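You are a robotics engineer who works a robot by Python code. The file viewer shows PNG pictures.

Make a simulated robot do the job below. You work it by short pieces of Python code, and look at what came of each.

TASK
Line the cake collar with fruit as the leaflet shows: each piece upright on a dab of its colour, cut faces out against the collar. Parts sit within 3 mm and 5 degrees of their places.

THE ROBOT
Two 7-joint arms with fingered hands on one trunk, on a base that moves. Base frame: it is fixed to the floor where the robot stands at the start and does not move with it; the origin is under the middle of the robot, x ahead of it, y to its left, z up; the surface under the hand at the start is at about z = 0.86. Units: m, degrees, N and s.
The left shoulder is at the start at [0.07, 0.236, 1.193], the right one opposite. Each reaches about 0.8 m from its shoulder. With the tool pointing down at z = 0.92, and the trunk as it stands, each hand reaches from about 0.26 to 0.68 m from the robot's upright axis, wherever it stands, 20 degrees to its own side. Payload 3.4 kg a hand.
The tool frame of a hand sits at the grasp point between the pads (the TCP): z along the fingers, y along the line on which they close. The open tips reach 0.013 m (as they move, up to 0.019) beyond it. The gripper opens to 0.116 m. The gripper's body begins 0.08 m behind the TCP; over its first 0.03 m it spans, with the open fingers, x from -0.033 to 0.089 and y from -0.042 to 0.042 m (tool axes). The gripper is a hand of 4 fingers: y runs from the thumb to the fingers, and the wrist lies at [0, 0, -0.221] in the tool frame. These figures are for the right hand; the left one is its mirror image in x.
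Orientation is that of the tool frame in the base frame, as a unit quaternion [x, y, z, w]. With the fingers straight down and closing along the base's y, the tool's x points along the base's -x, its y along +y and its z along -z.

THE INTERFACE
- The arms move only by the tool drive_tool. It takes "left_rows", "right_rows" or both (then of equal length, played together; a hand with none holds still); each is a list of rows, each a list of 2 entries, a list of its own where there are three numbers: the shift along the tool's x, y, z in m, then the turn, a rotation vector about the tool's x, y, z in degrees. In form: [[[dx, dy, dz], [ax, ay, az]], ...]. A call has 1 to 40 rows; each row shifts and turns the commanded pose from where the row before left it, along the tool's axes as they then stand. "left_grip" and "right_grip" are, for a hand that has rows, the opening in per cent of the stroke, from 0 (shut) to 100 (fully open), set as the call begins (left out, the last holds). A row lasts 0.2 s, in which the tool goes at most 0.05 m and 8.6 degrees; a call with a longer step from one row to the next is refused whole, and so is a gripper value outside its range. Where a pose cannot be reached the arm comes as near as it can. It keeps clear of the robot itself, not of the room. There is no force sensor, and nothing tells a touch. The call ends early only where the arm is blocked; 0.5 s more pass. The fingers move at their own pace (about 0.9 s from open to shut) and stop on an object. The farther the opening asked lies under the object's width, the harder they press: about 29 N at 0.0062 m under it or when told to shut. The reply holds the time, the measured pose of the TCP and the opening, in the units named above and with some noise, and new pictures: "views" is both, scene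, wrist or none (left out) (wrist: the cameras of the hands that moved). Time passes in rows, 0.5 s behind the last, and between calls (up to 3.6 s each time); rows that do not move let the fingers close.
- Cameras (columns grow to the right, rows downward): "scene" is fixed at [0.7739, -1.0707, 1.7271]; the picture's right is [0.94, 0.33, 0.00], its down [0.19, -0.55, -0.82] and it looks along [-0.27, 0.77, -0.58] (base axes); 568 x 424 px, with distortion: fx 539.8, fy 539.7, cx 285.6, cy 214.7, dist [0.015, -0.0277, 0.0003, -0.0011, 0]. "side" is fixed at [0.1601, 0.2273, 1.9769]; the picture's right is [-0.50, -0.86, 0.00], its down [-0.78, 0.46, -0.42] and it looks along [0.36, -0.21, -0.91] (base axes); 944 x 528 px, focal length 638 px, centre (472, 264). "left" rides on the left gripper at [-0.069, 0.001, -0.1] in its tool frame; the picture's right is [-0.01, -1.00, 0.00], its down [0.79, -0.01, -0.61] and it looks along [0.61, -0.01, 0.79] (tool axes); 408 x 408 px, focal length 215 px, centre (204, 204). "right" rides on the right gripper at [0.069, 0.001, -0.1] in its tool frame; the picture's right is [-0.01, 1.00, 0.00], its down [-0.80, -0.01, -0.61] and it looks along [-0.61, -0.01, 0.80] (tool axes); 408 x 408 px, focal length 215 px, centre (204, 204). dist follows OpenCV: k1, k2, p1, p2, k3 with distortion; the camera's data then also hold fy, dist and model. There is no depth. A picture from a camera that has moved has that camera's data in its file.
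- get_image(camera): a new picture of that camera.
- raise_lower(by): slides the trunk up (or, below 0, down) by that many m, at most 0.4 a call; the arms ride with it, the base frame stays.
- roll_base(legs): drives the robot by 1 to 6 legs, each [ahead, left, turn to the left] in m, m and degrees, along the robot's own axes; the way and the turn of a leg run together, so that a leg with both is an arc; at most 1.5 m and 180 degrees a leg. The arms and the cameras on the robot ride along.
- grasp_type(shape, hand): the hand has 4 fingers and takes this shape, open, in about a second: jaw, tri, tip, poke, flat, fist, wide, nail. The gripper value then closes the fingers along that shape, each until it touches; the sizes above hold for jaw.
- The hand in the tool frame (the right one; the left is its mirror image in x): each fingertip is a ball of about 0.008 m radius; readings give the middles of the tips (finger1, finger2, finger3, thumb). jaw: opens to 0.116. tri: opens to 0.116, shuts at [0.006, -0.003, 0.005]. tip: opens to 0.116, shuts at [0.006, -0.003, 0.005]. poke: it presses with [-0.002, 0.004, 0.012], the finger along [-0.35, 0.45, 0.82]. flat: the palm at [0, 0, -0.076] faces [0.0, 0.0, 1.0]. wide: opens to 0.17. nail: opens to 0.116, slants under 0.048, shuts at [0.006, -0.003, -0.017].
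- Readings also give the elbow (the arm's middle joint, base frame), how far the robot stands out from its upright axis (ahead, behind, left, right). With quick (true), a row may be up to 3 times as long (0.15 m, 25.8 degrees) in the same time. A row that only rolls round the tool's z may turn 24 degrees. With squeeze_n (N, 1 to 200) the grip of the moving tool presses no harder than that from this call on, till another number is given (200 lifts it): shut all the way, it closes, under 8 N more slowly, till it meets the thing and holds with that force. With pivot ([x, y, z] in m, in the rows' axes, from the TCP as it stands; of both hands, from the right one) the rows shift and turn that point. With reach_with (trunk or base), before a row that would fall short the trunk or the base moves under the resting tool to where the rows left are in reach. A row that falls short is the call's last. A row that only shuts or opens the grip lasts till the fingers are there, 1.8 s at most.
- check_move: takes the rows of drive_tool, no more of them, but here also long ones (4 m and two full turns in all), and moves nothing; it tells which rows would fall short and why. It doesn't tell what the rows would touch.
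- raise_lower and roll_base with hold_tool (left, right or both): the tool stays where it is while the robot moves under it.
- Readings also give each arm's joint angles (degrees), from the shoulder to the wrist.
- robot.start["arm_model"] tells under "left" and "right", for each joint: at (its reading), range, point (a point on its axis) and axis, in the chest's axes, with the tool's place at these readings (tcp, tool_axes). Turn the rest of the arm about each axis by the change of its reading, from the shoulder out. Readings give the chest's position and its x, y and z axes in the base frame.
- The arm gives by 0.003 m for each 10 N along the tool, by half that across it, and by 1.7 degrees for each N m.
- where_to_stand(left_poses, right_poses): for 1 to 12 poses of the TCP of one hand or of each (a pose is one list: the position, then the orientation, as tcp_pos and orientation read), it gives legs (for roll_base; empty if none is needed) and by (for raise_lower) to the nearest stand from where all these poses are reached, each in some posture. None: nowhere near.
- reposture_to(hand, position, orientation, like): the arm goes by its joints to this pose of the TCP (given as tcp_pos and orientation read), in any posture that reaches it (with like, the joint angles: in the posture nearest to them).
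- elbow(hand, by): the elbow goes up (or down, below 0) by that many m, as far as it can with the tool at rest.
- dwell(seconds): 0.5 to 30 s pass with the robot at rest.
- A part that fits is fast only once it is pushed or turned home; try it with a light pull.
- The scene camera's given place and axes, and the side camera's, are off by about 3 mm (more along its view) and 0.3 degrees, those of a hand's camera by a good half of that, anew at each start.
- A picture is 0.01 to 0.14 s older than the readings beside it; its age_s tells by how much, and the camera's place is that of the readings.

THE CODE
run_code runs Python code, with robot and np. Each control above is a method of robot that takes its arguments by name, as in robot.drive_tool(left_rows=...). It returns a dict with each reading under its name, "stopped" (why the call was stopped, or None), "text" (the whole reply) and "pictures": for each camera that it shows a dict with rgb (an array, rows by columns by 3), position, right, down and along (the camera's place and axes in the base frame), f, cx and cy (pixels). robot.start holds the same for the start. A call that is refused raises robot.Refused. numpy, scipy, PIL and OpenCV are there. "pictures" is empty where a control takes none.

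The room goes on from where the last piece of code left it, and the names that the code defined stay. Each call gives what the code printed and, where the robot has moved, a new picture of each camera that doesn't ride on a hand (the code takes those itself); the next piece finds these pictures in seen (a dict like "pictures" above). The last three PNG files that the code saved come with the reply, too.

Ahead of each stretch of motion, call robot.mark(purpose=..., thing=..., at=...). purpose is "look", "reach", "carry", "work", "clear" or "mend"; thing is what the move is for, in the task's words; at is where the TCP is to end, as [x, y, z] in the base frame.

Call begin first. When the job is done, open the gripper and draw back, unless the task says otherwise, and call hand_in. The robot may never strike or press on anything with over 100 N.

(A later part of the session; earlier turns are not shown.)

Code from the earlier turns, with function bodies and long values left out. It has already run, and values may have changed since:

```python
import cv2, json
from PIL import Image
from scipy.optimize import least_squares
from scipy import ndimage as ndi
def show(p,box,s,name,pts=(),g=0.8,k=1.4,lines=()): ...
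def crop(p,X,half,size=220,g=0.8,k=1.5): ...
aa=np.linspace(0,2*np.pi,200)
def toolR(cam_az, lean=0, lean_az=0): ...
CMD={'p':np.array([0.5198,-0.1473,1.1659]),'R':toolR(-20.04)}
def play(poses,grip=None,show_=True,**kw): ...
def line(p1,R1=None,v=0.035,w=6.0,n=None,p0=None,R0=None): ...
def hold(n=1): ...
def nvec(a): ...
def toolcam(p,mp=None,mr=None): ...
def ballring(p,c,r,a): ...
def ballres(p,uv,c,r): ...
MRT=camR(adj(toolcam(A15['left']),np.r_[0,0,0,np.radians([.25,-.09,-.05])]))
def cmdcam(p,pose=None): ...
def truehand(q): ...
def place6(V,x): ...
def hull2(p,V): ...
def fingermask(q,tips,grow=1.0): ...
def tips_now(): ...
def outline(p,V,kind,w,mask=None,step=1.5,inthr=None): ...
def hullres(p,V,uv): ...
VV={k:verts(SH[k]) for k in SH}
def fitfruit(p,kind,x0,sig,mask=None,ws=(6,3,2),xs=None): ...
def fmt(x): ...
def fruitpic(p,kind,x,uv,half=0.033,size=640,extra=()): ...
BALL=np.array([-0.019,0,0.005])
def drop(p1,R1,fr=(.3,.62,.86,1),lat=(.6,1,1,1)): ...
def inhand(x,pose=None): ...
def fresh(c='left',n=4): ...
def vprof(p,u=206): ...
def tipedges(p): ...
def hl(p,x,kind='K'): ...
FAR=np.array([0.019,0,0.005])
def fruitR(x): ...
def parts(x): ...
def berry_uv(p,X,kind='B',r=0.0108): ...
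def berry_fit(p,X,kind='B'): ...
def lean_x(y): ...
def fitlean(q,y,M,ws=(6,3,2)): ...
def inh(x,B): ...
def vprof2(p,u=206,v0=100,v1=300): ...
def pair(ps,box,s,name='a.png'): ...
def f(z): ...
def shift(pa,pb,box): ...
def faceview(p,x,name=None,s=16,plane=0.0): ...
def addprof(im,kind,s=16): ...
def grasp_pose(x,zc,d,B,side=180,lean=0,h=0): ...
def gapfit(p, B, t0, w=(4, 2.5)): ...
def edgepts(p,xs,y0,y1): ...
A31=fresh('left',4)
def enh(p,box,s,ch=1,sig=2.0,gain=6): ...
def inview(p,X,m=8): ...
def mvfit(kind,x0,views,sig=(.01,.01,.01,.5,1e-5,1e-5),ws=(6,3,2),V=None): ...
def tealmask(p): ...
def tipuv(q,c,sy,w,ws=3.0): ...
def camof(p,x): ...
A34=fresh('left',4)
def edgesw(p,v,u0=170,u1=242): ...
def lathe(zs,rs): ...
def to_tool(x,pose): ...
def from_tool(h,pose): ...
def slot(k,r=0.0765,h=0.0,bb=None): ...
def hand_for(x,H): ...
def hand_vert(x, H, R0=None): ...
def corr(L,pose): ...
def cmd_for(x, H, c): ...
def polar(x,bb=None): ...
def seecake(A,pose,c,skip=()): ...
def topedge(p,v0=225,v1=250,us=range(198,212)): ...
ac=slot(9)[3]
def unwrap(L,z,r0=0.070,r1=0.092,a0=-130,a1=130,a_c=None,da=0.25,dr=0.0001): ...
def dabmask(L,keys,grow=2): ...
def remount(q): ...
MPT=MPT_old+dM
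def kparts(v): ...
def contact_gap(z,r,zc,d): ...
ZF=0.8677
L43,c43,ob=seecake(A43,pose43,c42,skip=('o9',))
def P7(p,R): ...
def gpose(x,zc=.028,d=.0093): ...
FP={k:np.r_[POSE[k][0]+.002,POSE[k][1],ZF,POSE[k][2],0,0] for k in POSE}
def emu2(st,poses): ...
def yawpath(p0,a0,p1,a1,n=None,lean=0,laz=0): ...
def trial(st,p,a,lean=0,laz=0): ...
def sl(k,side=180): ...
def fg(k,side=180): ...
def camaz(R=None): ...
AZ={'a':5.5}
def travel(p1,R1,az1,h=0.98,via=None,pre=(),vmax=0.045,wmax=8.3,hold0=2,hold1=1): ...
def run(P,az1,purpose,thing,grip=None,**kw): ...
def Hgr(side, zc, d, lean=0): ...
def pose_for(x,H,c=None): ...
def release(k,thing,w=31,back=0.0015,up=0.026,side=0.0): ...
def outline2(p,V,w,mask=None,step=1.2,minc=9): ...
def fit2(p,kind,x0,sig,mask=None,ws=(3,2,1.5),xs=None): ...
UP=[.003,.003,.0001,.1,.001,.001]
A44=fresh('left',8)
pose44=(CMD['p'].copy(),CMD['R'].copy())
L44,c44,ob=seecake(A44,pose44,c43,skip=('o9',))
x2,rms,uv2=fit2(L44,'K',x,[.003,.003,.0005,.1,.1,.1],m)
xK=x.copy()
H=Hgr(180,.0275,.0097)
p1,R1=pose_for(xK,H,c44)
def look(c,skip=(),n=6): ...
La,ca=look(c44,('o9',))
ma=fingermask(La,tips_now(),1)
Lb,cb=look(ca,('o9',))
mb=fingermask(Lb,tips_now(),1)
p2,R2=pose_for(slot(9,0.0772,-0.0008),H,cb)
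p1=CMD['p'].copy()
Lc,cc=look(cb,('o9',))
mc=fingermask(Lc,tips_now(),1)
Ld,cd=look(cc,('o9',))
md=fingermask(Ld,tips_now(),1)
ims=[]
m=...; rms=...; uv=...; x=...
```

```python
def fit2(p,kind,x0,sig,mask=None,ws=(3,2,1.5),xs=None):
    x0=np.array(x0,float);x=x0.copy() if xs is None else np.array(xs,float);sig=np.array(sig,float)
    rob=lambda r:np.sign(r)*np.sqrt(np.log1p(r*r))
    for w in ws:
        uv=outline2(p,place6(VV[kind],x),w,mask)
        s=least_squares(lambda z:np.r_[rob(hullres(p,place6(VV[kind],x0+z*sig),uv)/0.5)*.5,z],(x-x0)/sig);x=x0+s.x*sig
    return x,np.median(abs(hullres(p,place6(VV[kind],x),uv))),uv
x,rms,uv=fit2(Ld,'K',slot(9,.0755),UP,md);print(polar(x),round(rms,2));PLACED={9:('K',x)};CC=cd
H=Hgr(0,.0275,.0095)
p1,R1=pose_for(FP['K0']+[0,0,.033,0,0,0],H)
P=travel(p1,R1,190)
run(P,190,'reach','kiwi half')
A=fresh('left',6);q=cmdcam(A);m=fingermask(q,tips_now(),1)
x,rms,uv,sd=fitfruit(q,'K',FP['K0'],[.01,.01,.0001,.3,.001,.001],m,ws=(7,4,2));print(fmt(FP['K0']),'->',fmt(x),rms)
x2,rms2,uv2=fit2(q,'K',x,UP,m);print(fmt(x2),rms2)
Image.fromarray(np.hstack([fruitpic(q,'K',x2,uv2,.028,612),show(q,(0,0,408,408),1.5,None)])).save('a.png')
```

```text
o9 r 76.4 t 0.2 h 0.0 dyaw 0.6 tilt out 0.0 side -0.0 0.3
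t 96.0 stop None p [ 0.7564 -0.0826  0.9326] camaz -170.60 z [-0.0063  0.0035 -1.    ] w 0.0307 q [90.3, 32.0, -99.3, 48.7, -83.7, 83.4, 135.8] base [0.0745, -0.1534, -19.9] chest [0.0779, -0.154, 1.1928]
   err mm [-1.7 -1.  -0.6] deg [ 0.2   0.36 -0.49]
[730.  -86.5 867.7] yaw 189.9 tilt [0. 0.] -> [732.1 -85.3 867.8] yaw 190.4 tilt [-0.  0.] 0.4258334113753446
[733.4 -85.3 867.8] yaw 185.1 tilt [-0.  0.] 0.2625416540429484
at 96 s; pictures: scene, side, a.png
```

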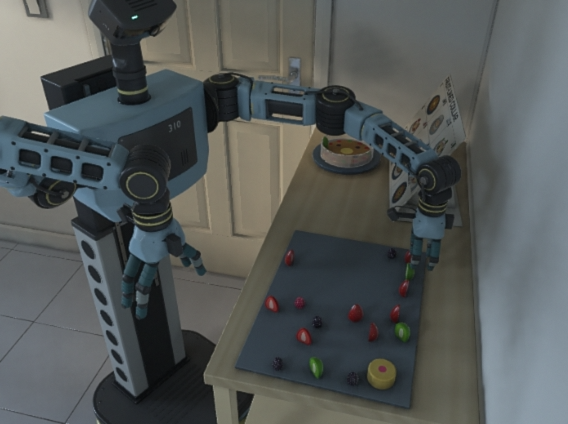

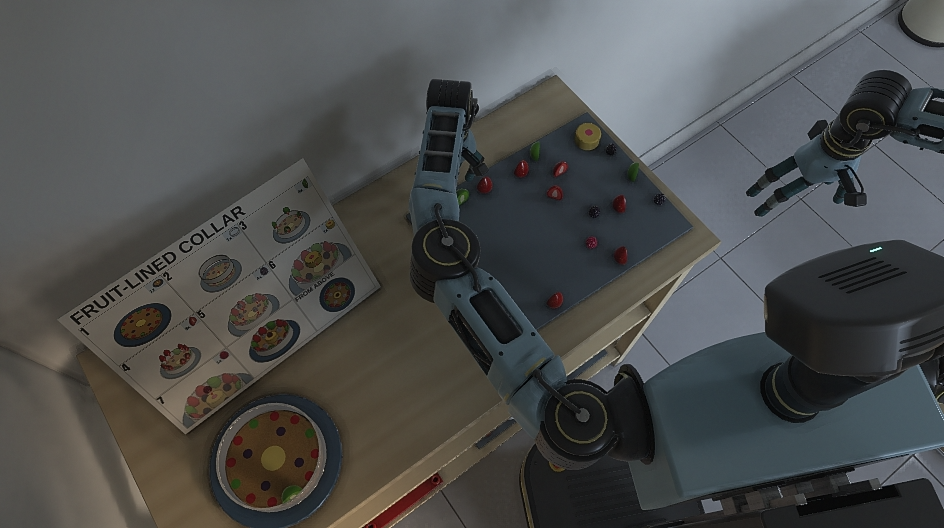

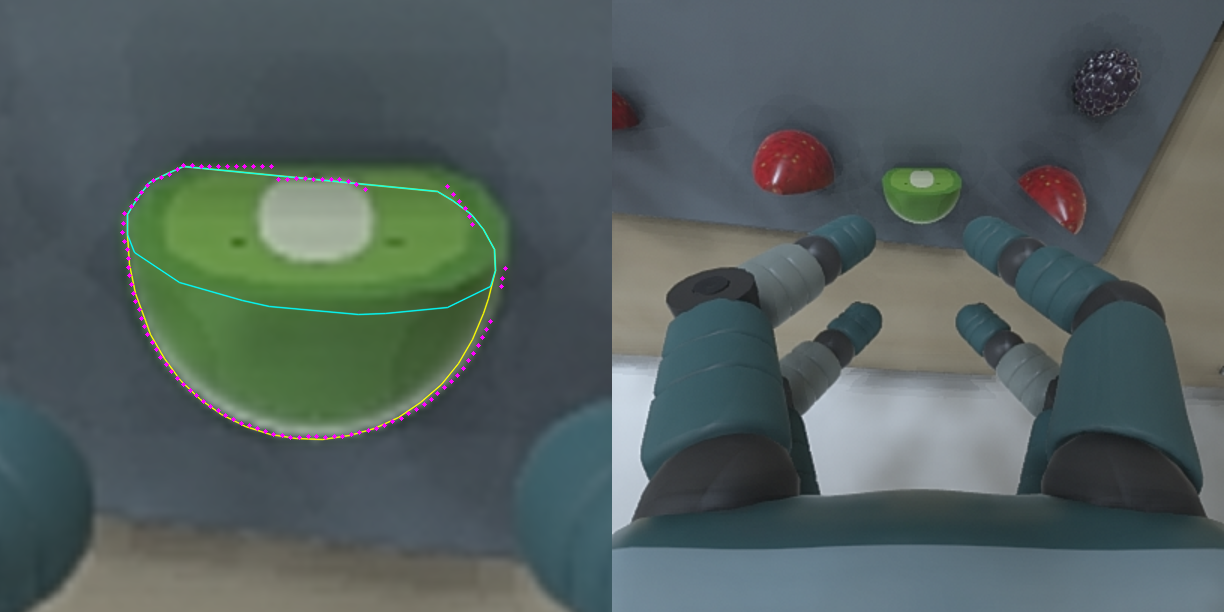

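```python
A45=fresh('left',16);q45=cmdcam(A45);pose45=(CMD['p'].copy(),CMD['R'].copy())
x,rms,uv,sd=fitfruit(q45,'K',FP['K0'],[.01,.01,.0001,.3,.001,.001],m,ws=(7,4,2));print(fmt(x),rms)
xz,rms,uvz,sd=fitfruit(q45,'K',x,[.01,.01,.01,.3,.001,.001],m,ws=(4,2));print(fmt(xz),rms)
Image.fromarray(np.hstack([fruitpic(q45,'K',x,uv,.024,750),fruitpic(q45,'K',xz,uvz,.024,750)])).save('a.png')
for k in ('S0','S1'):
    xs_,rms,uv_,sd=fitfruit(q45,'S',FP[k],[.01,.01,.0001,.3,.001,.001],m,ws=(8,4,2));print(k,fmt(xs_),rms)
    xs2,rms,uv_,sd=fitfruit(q45,'S',xs_,[.01,.01,.01,.3,.001,.001],m,ws=(4,2));print(k,fmt(xs2),rms)
Image.fromarray(enh(q45,(170,100,245,160),14,gain=2)).save('b.png')
```

```text
[732.1 -85.3 867.8] yaw 190.5 tilt [-0.  0.] 0.3930359422131519
[731.6 -85.4 869.3] yaw 190.4 tilt [ 0. -0.] 0.38074530151661073
S0 [734.5 -25.9 867.7] yaw 336.4 tilt [ 0. -0.] 0.37609432238790813
S0 [734.8 -25.1 866. ] yaw 337.2 tilt [ 0. -0.] 0.32493507483189843
S1 [ 741.  -140.6  867.7] yaw 355.4 tilt [-0. -0.] 0.2997918294783414
S1 [ 741.  -140.7  867.4] yaw 355.2 tilt [-0. -0.] 0.30992662419695677
at 96 s; pictures: a.png, b.png
```

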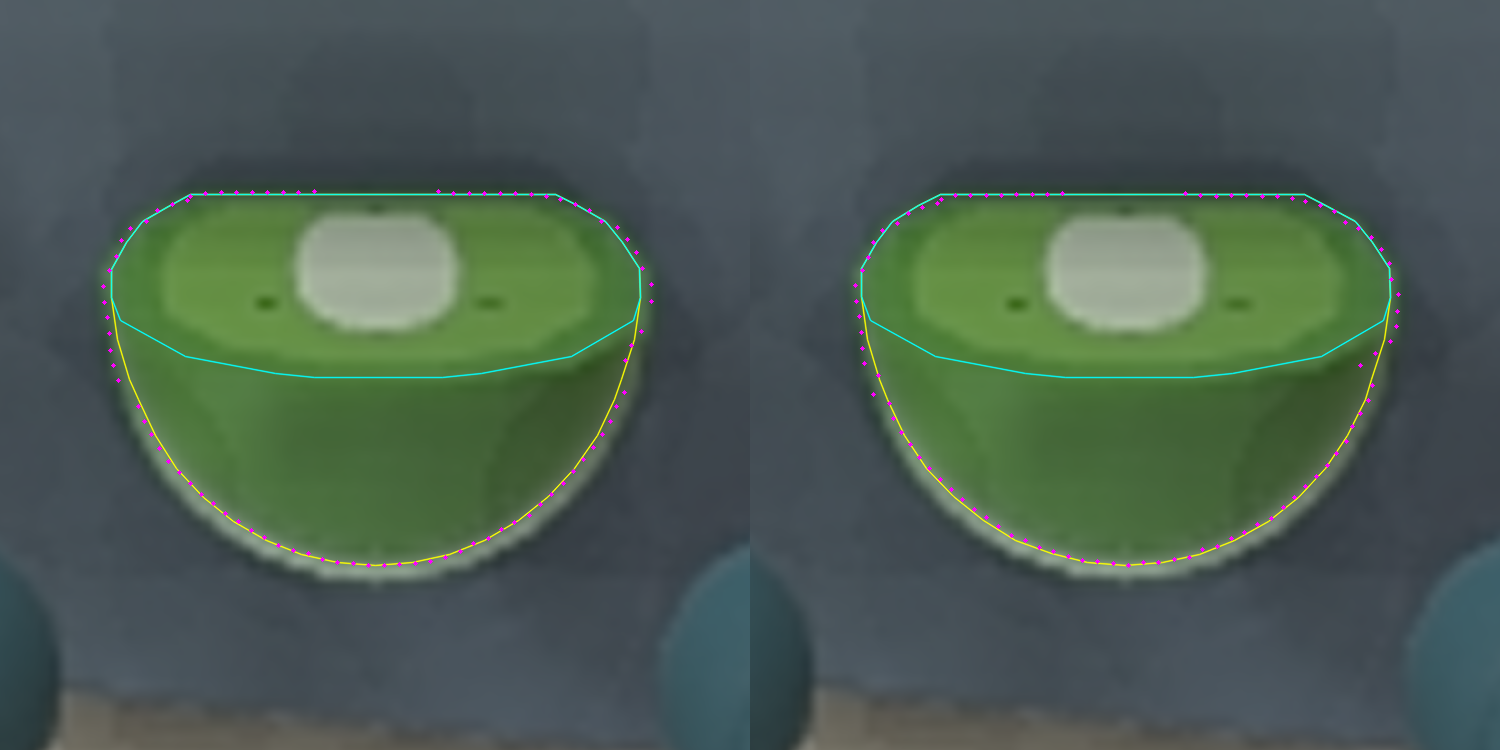

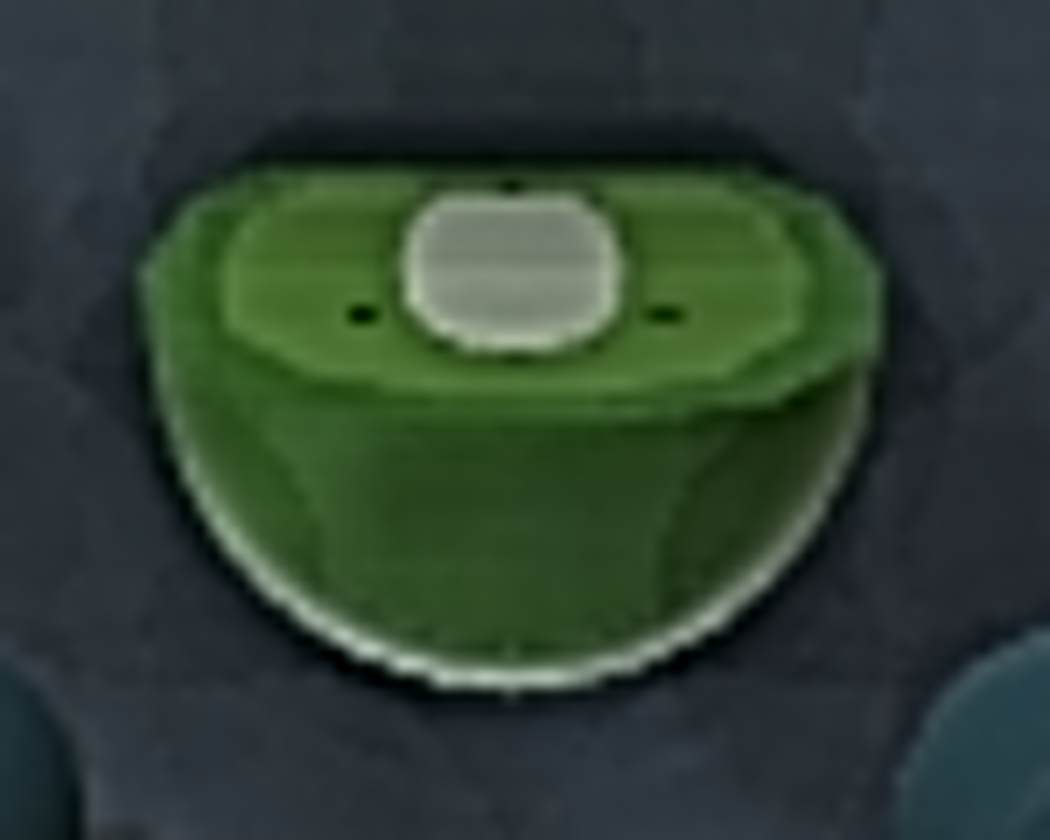

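```python
def now(): return (CMD['p'].copy(),CMD['R'].copy())
def seefruit(kind,x0,sig=(.004,.004,.0001,.15,.001,.001),ws=(4,2),n=6):
    q=cmdcam(fresh('left',n));m=fingermask(q,tips_now(),1)
    x,rms,uv,sd=fitfruit(q,kind,x0,sig,m,ws=ws);return x,rms,uv,q
def descend(kind,x,side,H,w,thing,tol=(1.1,1.4)):
    B=FAR if side==180 else BALL
    p1,R1=pose_for(x,H);az=AZ['a']+((camaz(R1)-AZ['a']+180)%360-180)
    run(drop(p1,R1),az,'reach',thing,grip=w)
    x2,rms,uv,q=seefruit(kind,x)
    e=fruitR(x2).T@(x2[:3]-x[:3])*1000;print('ball in fruit',inh(x2,B),'err',e.round(1),'dyaw %.1f'%np.degrees(x2[3]-x[3]),'rms %.2f'%rms)
    return x2,e,(q,uv)
H=Hgr(0,.0275,.0095);xg=x.copy()
x2,e,(q,uv)=descend('K',xg,0,H,37,'kiwi half')
im1=fruitpic(q,'K',x2,uv,.03,700);ims=[im1]
if abs(e[0])<1.2 and abs(e[1])<1.5:
    play(hold(1),grip=24.3/1.16)
    x3,rms,uv,q=seefruit('K',x2,(.002,.002,.0005,.1,.05,.05));print(fmt(x2),'->',fmt(x3),inh(x3,BALL),np.array(tips_now())[:,1]*1000)
    ims.append(fruitpic(q,'K',x3,uv,.03,700))
Image.fromarray(np.hstack(ims)).save('a.png')
```

```text
t 97.2 stop None p [ 0.7585 -0.0784  0.9006] camaz -169.90 z [-0.0042  0.0016 -1.    ] w 0.0375 q [86.9, 30.8, -99.6, 45.9, -84.1, 80.3, 134.9] base [0.0745, -0.1534, -19.9] chest [0.0779, -0.1539, 1.1928]
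   err mm [-1.7  1.7  0.3] deg [ 0.09  0.23 -0.35]
ball in fruit [-9.6 -1.3 27.5] err [0.1 1.3 0. ] dyaw 0.0 rms 0.45
t 98.1 stop None p [ 0.7585 -0.0787  0.9006] camaz -169.90 z [-0.0042  0.0016 -1.    ] w 0.0259 q [86.9, 30.8, -99.6, 45.9, -84.0, 80.3, 134.9] base [0.0745, -0.1534, -19.9] chest [0.0779, -0.154, 1.1928]
   err mm [-1.7  1.4  0.3] deg [ 0.09  0.23 -0.35]
[732.3 -86.6 867.8] yaw 190.5 tilt [ 0. -0.] -> [731.6 -85.5 869.2] yaw 189.6 tilt [-1.3 -1.6] [-10.7   0.5  25.8] [ 18.8  19.1 -18.2 -21.3]
at 98 s; pictures: scene, side, a.png
```

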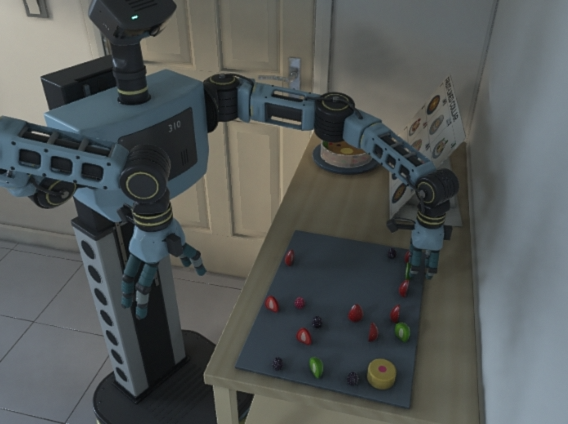

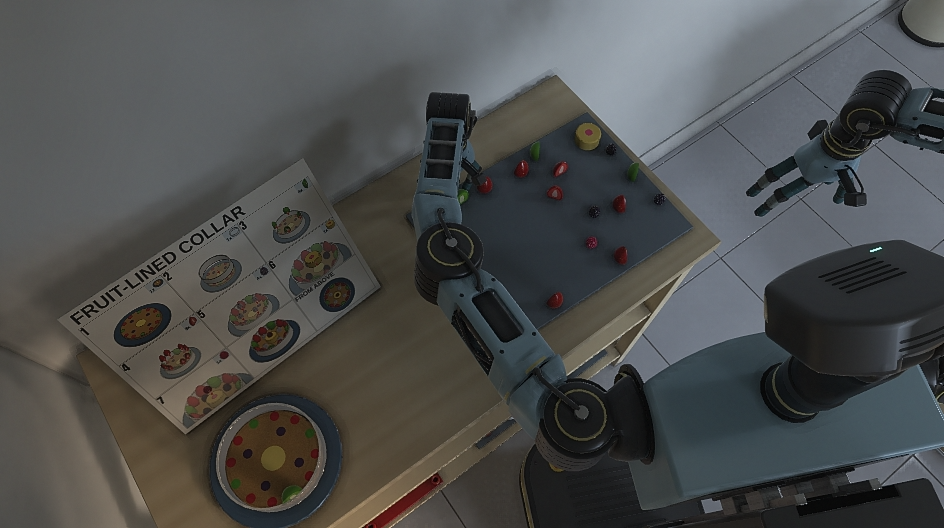

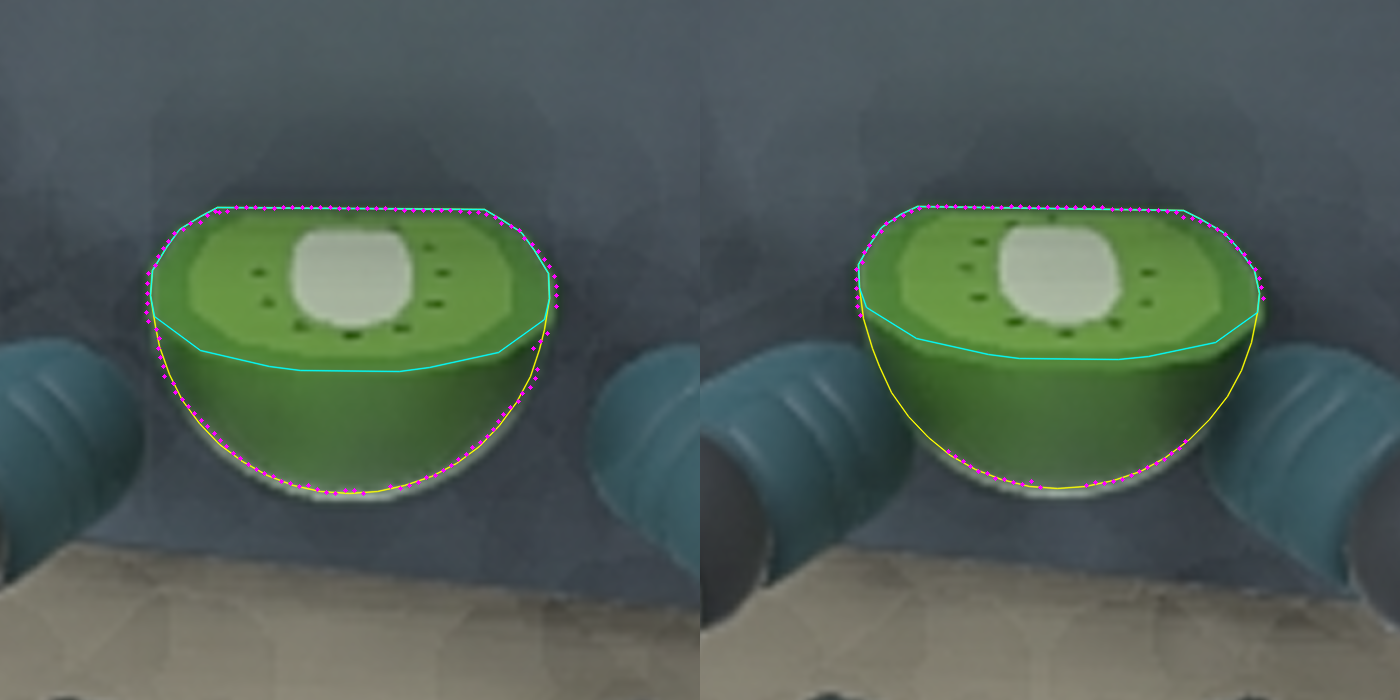

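```python
def ballfit(p,bx,w,r=.0075):
    qq=toolcam(p,MPT,MRT);o=[]
    for sy in (1,-1):
        c=np.array([bx,sy*(w/2+8)/1000,.005])
        for it in range(2):
            uv=tipuv(qq,c,sy,w);z=least_squares(lambda z:ballres(qq,uv,np.r_[z,.005],r),c[:2],loss='soft_l1',f_scale=.3,x_scale=.001).x;c=np.r_[z,.005]
        o.append(c[:2]*1000)
    return np.round(o,2).tolist()
for nm,p,w in [('A31',A31,35),('A34',A34,36),('A45',A45,30.5),('A44',A44,31.5),('La',La,35)]:
    print(nm,'near',ballfit(p,-.019,w),'far',ballfit(p,.019,w))
qq=cmdcam(fresh('left',10));t,R=now()
im=fruitpic(qq,'K',x3,[],.035,900,extra=[ballring(qq,t+R@np.array(tp[:3]),.008,aa) for tp in tips_now()]);Image.fromarray(im).save('a.png')
```

```text
A31 near [[-17.83, 25.38], [-17.93, -24.85]] far [[18.87, 25.19], [18.93, -24.89]]
A34 near [[-17.81, 25.8], [-17.84, -25.43]] far [[18.61, 25.41], [19.27, -25.09]]
A45 near [[-17.68, 22.55], [-17.43, -22.55]] far [[19.15, 22.66], [19.3, -22.73]]
A44 near [[-17.81, 22.86], [-17.93, -22.78]] far [[18.03, 23.7], [18.78, -23.32]]
La near [[-17.45, 25.82], [-17.6, -24.92]] far [[18.94, 25.14], [19.31, -25.09]]
at 98 s; pictures: a.png
```

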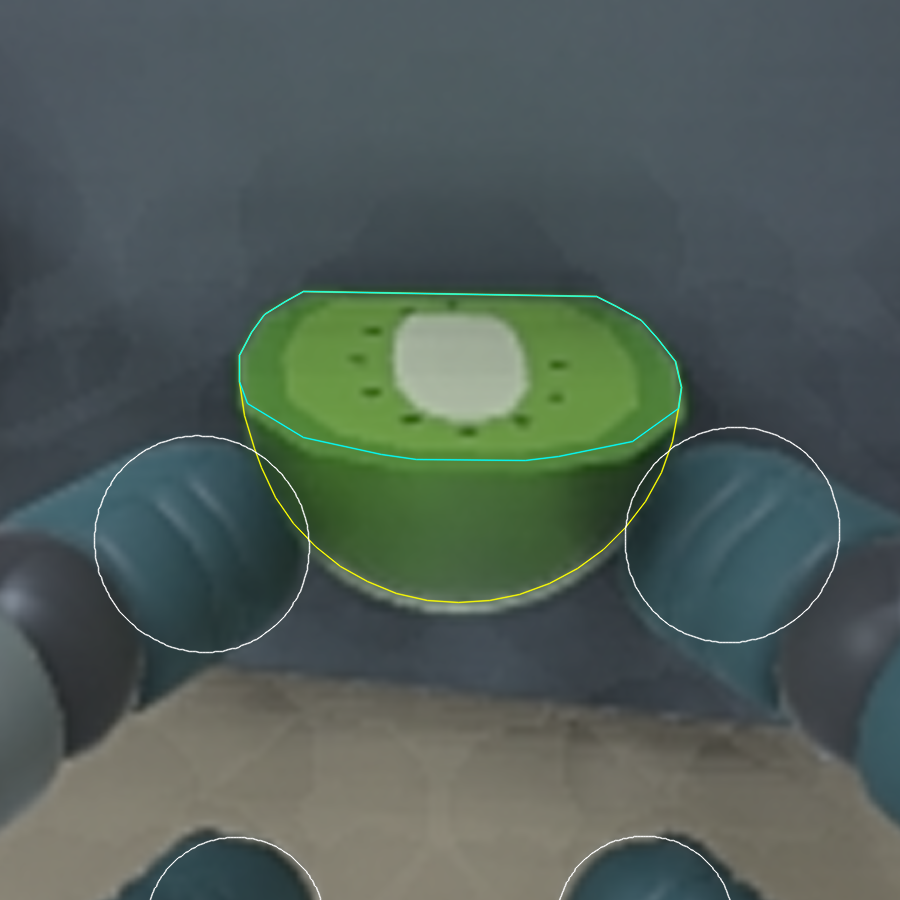

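```python
BALL=np.array([-0.0177,0,0.005])
robot.mark(purpose='mend',thing='kiwi half',at=[float(v) for v in CMD['p']])
play(hold(1),grip=32/1.16,show_=False)
xa_,rms,uv,q=seefruit('K',x2);print(fmt(xa_),inh(xa_,BALL))
H=Hgr(0,.0275,.0089)
p1,R1=pose_for(xa_,H);print((p1-CMD['p'])*1000)
play([(p1,R1)])
x2,rms,uv,q=seefruit('K',xa_);print(fmt(x2),inh(x2,BALL))
ims=[fruitpic(q,'K',x2,uv,.03,700)]
if 8.3<-inh(x2,BALL)[0]<10.0:
    play(hold(1),grip=24.3/1.16)
    x3,rms,uv,q=seefruit('K',x2,(.002,.002,.0001,.1,.05,.05));print(fmt(x2),'->',fmt(x3),inh(x3,BALL),np.array(tips_now())[:,1]*1000)
    ims.append(fruitpic(q,'K',x3,uv,.03,700))
Image.fromarray(np.hstack(ims)).save('a.png')
```

```text
[732.3 -86.6 867.8] yaw 190.5 tilt [ 0. -0.] [-10.9  -1.3  27.5]
[-1.7848 -1.6083  0.0279]
t 99.7 stop None p [ 0.7573 -0.0808  0.9009] camaz -169.90 z [-0.0042  0.0016 -1.    ] w 0.0318 q [86.9, 30.9, -99.7, 46.5, -84.1, 80.2, 135.4] base [0.0745, -0.1534, -19.9] chest [0.0779, -0.154, 1.1928]
   err mm [-1.1  1.   0.6] deg [ 0.09  0.26 -0.4 ]
[732.3 -86.6 867.8] yaw 190.5 tilt [ 0. -0.] [-8.9  0.  27.5]
t 100.7 stop None p [ 0.7573 -0.0807  0.9011] camaz -169.90 z [-0.0042  0.0016 -1.    ] w 0.0224 q [86.9, 30.9, -99.7, 46.5, -84.1, 80.2, 135.3] base [0.0745, -0.1534, -19.9] chest [0.0779, -0.1539, 1.1928]
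   err mm [-1.1  1.1  0.8] deg [ 0.09  0.26 -0.4 ]
[732.3 -86.6 867.8] yaw 190.5 tilt [ 0. -0.] -> [732.3 -86.6 867.8] yaw 190.5 tilt [ 0. -0.] [-8.9  0.  27.5] [ 16.7  17.  -17.4 -18.8]
at 101 s; pictures: scene, side, a.png
```

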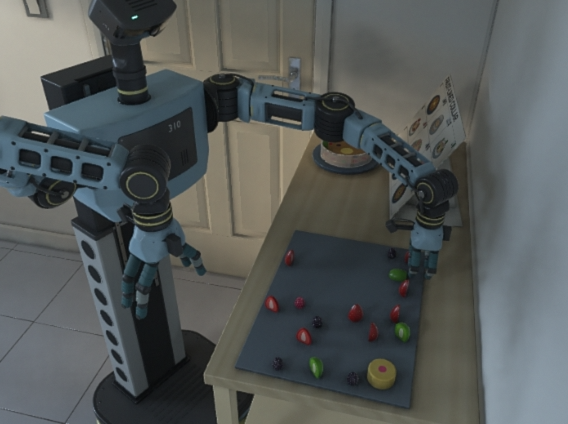

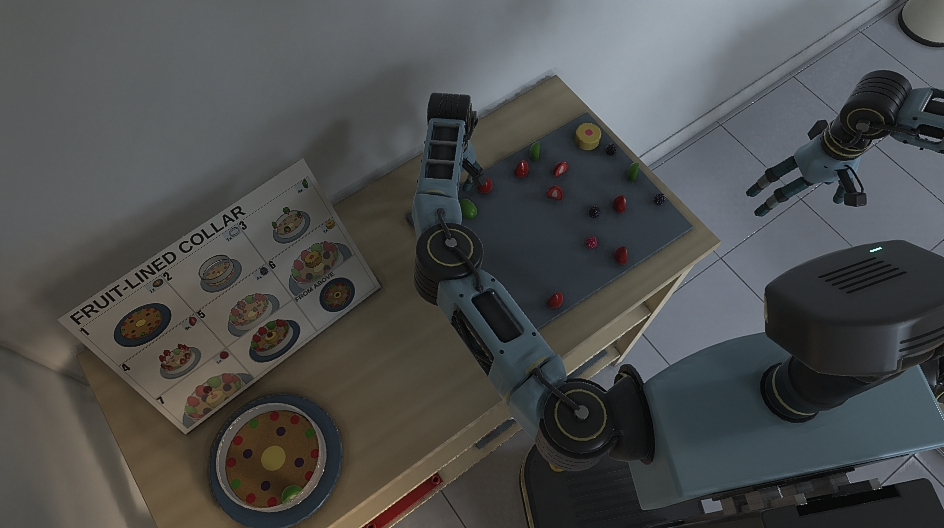

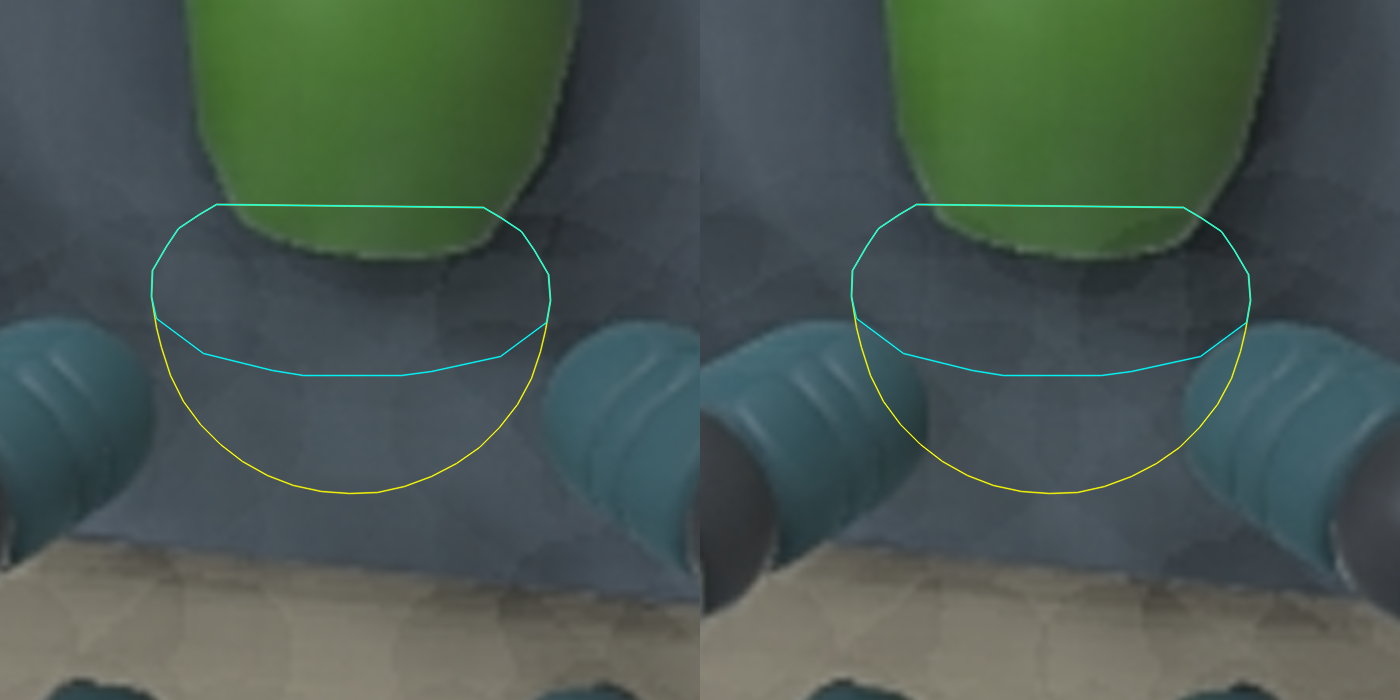

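```python
def tilted(px,py,pz,yaw,tilt):
    # tilt: forward (+) about the face's bottom edge, deg
    t_=np.array([-np.sin(yaw),np.cos(yaw)])*np.radians(tilt);return np.array([px,py,pz,yaw,t_[0],t_[1]])
def fit_tilt(q,kind,v0,sig,m,ws=(8,4,2)):
    v0=np.array(v0,float);v=v0.copy();sig=np.array(sig,float)
    for w in ws:
        uv=outline(q,place6(VV[kind],tilted(*v)),kind,w,m)
        s=least_squares(lambda z:np.r_[hullres(q,place6(VV[kind],tilted(*(v0+z*sig))),uv)/.6,z],(v-v0)/sig,loss='soft_l1');v=v0+s.x*sig
    return v,np.sqrt(np.mean(s.fun[:-5]**2))*.6,uv
q46=cmdcam(fresh('left',12));m=fingermask(q46,tips_now(),1)
vL,rms,uv=fit_tilt(q46,'K',[.731,-.087,ZF,x2[3],90],[.01,.01,1e-5,.3,1e-3],m);print(vL[:3]*1000,np.degrees(vL[3]),rms,len(uv))
xL=tilted(*vL);W=place6(VV['K'],xL)
im=show(q46,(120,20,300,200),5,None,pts=[uv],lines=[hull2(q46,W)[0]])
Image.fromarray(np.hstack([im,show(q46,(0,0,408,408),900/408,None)])).save('a.png')
print(ballfit(q46,-.0177,21),ballfit(q46,.019,21))
```

```text
[731.7978 -85.32   867.7014] 187.23133578912265 0.4169545267736094 162
[[-17.5, 17.39], [-17.45, -18.94]] [[19.24, 17.67], [19.44, -17.27]]
at 101 s; pictures: a.png
```

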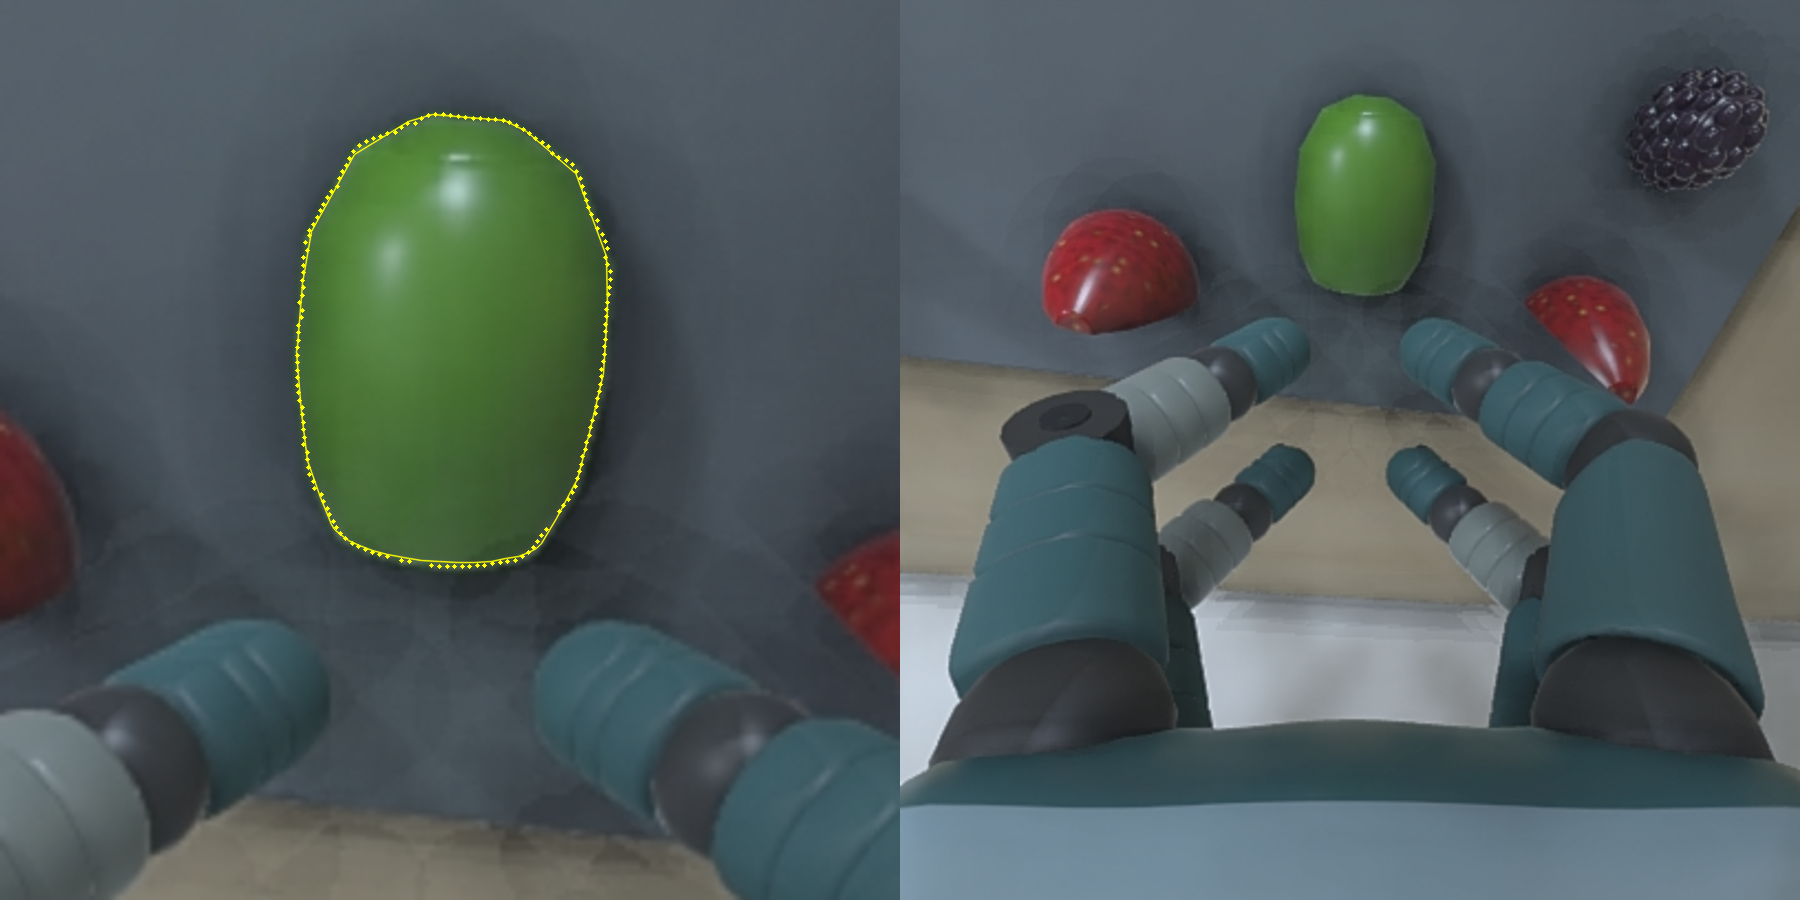

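```python
yawL=vL[3];nL=nvec(yawL);EL=vL[:3].copy();azL=np.degrees(yawL)
def ballpose(c,lean,B=BALL):
    R=toolR(azL,lean,azL);return c-R@B,R
c0=CMD['p']+CMD['R']@BALL;c1=EL+0.0245*nL+[0,0,0.0070]
P=[now()]+[ballpose(c0+(c1-c0)*np.array([s,s,s**2]),35*s) for s in (.1,.3,.52,.74,.92,1)]
run(P,azL,'mend','kiwi half',grip=37)
q47=cmdcam(fresh('left',8));m=fingermask(q47,tips_now(),1)
v2,rms,uv=fit_tilt(q47,'K',vL,[.003,.003,.002,.05,1e-3],m,ws=(5,3,2));print(v2[:3]*1000,np.degrees(v2[3]),rms,len(uv),inh(tilted(*v2),BALL))
t,R=now();W=place6(VV['K'],tilted(*v2))
im=show(q47,(130,90,280,240),6,None,pts=[uv],lines=[hull2(q47,W)[0]])
Image.fromarray(np.hstack([im,show(q47,(0,0,408,408),900/408,None)])).save('a.png');print(np.array(tips_now())[:,:3]*1000)
```

```text
t 103.3 stop None p [ 0.7176 -0.0872  0.8922] camaz -172.92 z [ 0.573   0.0655 -0.8169] w 0.0359 q [65.9, 51.5, -81.0, 100.5, -141.8, 75.8, 172.6] base [0.0745, -0.1534, -19.9] chest [0.0772, -0.1537, 1.1948]
   err mm [-1.4 -0.3  3.3] deg [-0.23 -0.25 -0.33]
[731.7365 -84.5021 863.8257] 185.6643231976717 0.6375681945911285 84 [-10.9   1.5  24.5]
[[-18.7  27.    4.9]
 [ 19.4  26.4   4.5]
 [ 19.4 -26.    5.1]
 [-17.9 -25.9   5.1]]
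at 103 s; pictures: scene, side, a.png
```

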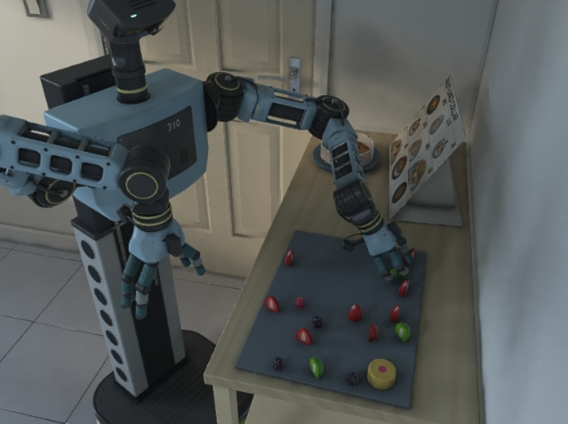

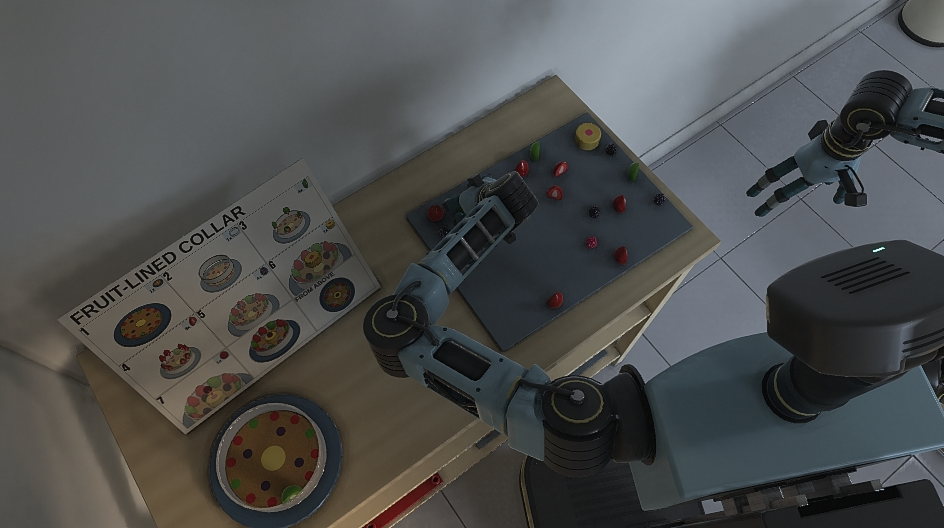

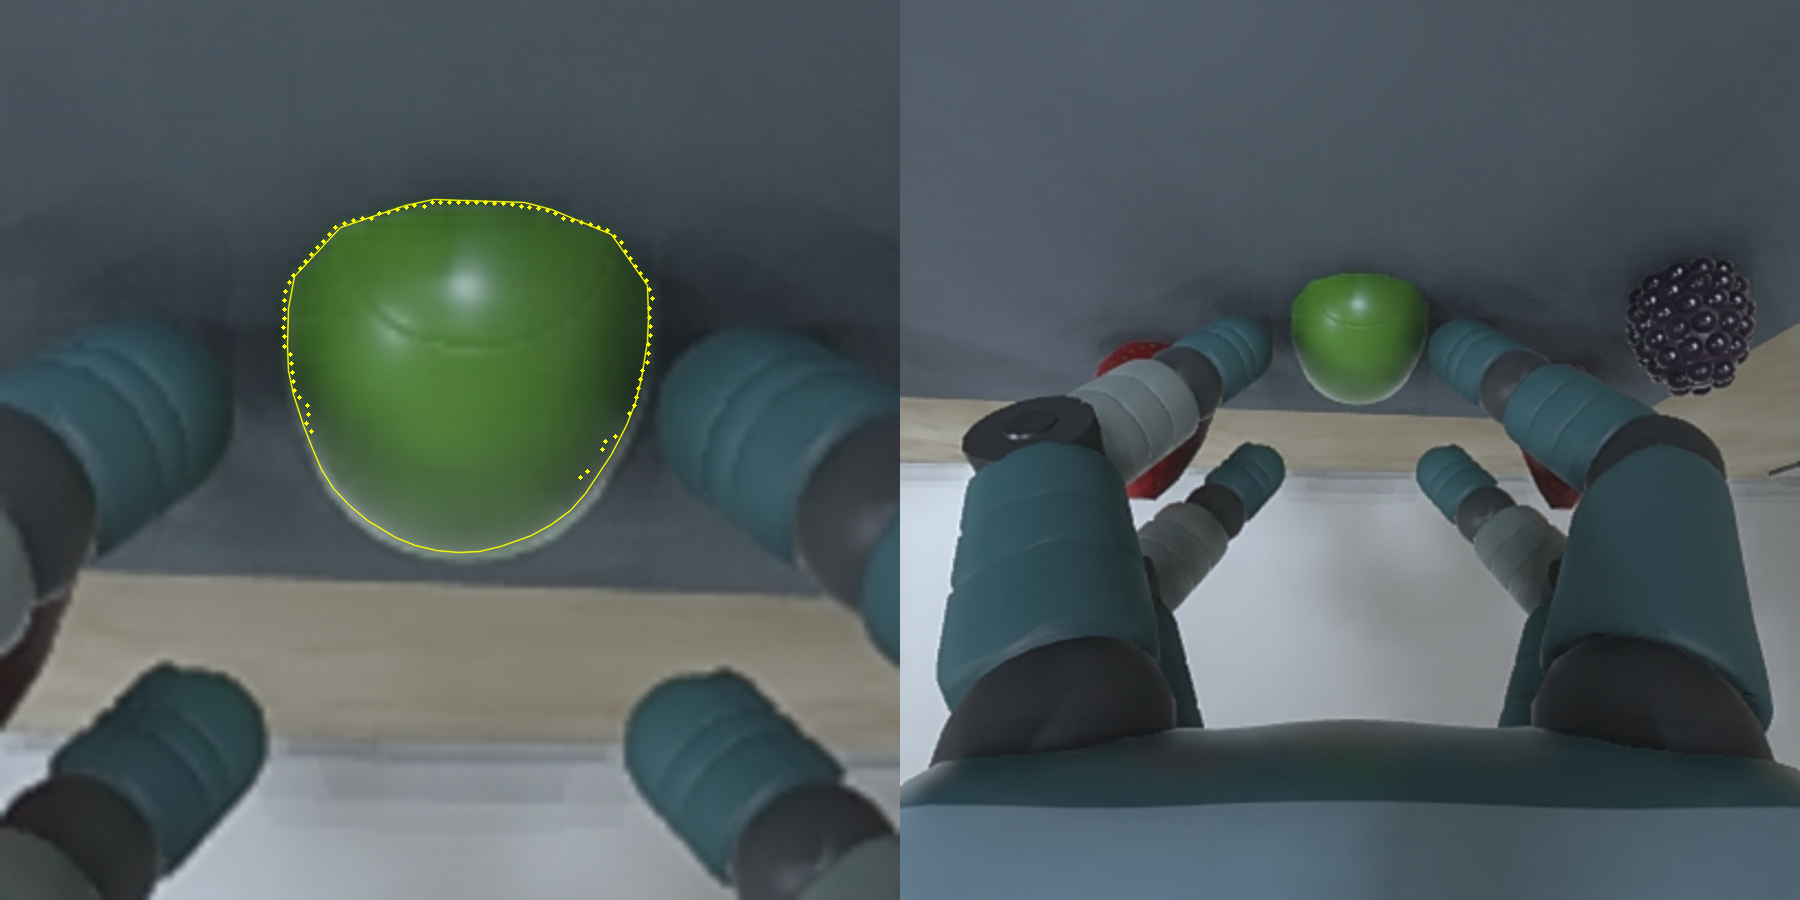

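```python
tL=np.array([-nL[1],nL[0],0])
c2=c1+[0,0,-0.0035]-0.0013*tL
run([ballpose(c2,33)],azL,'mend','kiwi half')
q48=cmdcam(fresh('left',8));m=fingermask(q48,tips_now(),1)
v3,rms,uv=fit_tilt(q48,'K',v2,[.003,.003,.002,.05,1e-3],m,ws=(5,3,2));print(v3[:3]*1000,np.degrees(v3[3]),rms,len(uv),inh(tilted(*v3),BALL))
W=place6(VV['K'],tilted(*v3))
im=show(q48,(130,90,280,240),6,'a.png',pts=[uv],lines=[hull2(q48,W)[0]]);print(np.array(tips_now())[:,:3]*1000)
```

```text
t 104.1 stop None p [ 0.7187 -0.088   0.8921] camaz -172.40 z [ 0.5468  0.0623 -0.8349] w 0.0375 q [66.1, 51.3, -80.4, 99.2, -139.4, 75.5, 171.2] base [0.0745, -0.1534, -19.9] chest [0.0767, -0.1548, 1.1935]
   err mm [-0.7 -2.4  7.1] deg [-0.45 -0.45  0.04]
[730.902  -82.2367 861.1391] 187.71943293527676 0.4916836176907187 82 [-10.1   1.7  24. ]
[[-18.7  27.    4.9]
 [ 19.4  26.4   4.5]
 [ 19.4 -26.    5.1]
 [-17.1 -25.5   4.5]]
at 104 s; pictures: scene, side, a.png
```

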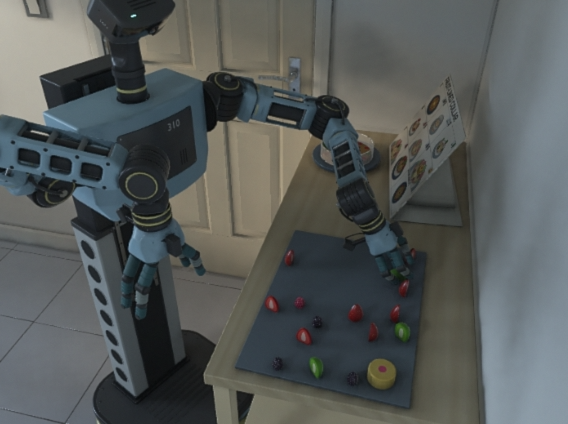

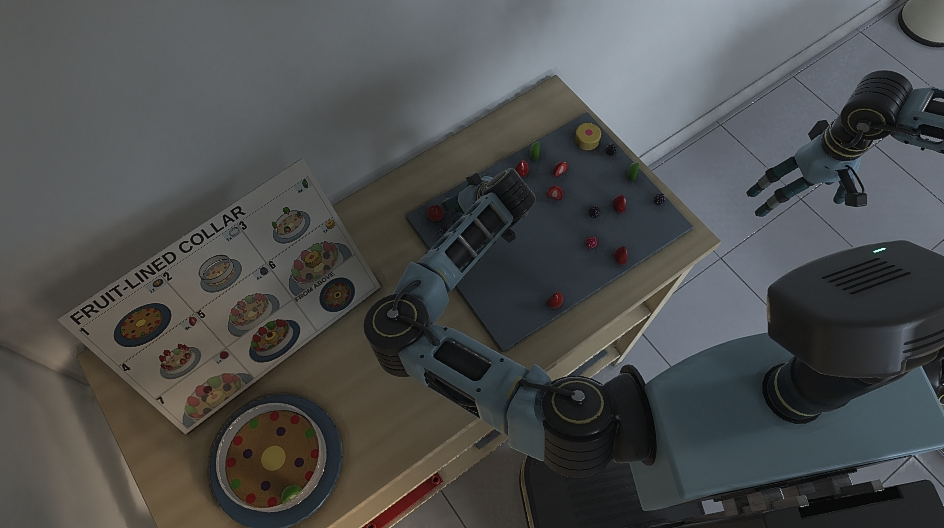

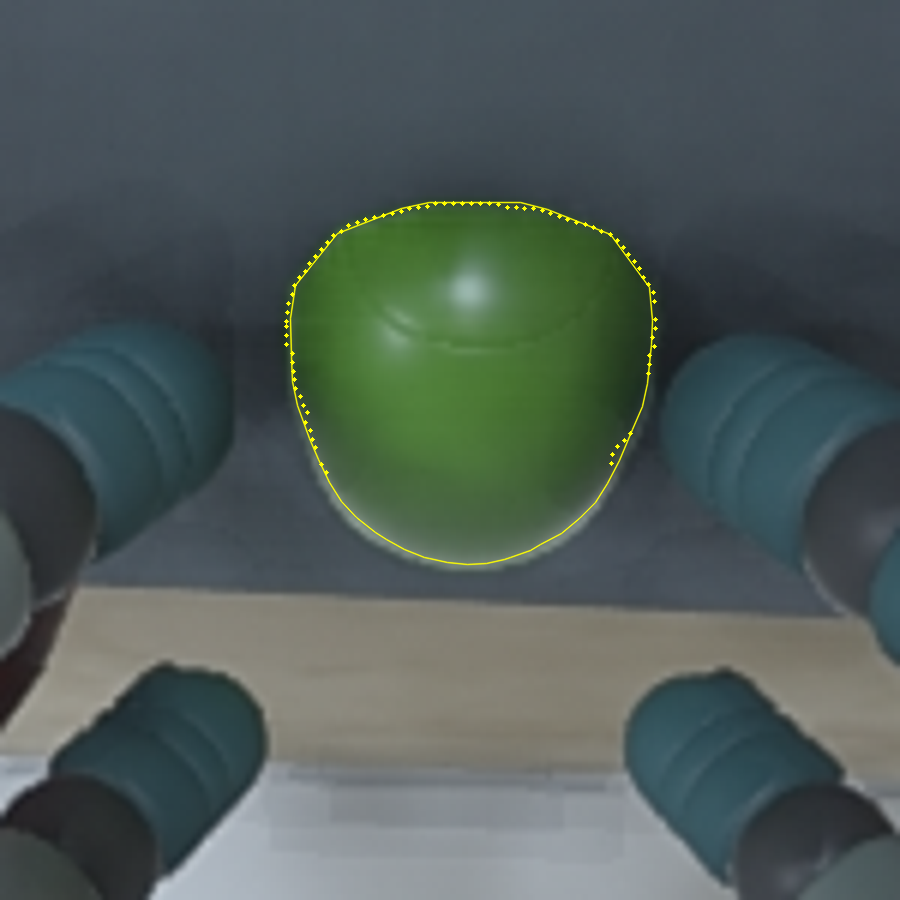

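```python
c3=c2+[0,0,0.0062]+0.0005*tL
run([ballpose(c3,33)],azL,'mend','kiwi half')
play(hold(1),grip=24/1.16)
q49=cmdcam(fresh('left',6));m=fingermask(q49,tips_now(),1)
v4,rms,uv=fit_tilt(q49,'K',[*v3[:2],ZF,v3[3],90],[.003,.003,.003,.05,3],m,ws=(5,3,2));print(v4[:3]*1000,np.degrees(v4[3]),v4[4],rms,len(uv),inh(tilted(*v4),BALL))
W=place6(VV['K'],tilted(*v4))
im=show(q49,(130,90,280,240),6,'a.png',pts=[uv],lines=[hull2(q49,W)[0]]);print(np.array(tips_now())[:,:3]*1000)
```

```text
t 105.1 stop None p [ 0.7189 -0.0863  0.892 ] camaz -172.80 z [ 0.5397  0.0665 -0.8392] w 0.0366 q [66.3, 51.4, -80.2, 99.2, -138.7, 76.1, 170.5] base [0.0745, -0.1534, -19.9] chest [0.077, -0.1548, 1.1933]
   err mm [-0.5 -0.2  0.8] deg [-0.09  0.05 -0.08]
t 106.2 stop None p [ 0.7191 -0.0863  0.8915] camaz -172.93 z [ 0.5398  0.066  -0.8392] w 0.0263 q [66.3, 51.4, -80.2, 99.2, -138.6, 76.1, 170.5] base [0.0745, -0.1534, -19.9] chest [0.0772, -0.1547, 1.1933]
   err mm [-0.3 -0.2  0.3] deg [-0.06  0.05 -0.19]
[729.0497 -84.7516 867.455 ] 186.36144542778044 88.23426890898017 0.22925486342716644 54 [-9.3  0.4 22.1]
[[-18.7  19.6   4.1]
 [ 18.9  15.6   3.6]
 [ 18.8 -15.8   3.8]
 [-19.1 -21.3   3.8]]
at 106 s; pictures: scene, side, a.png
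```

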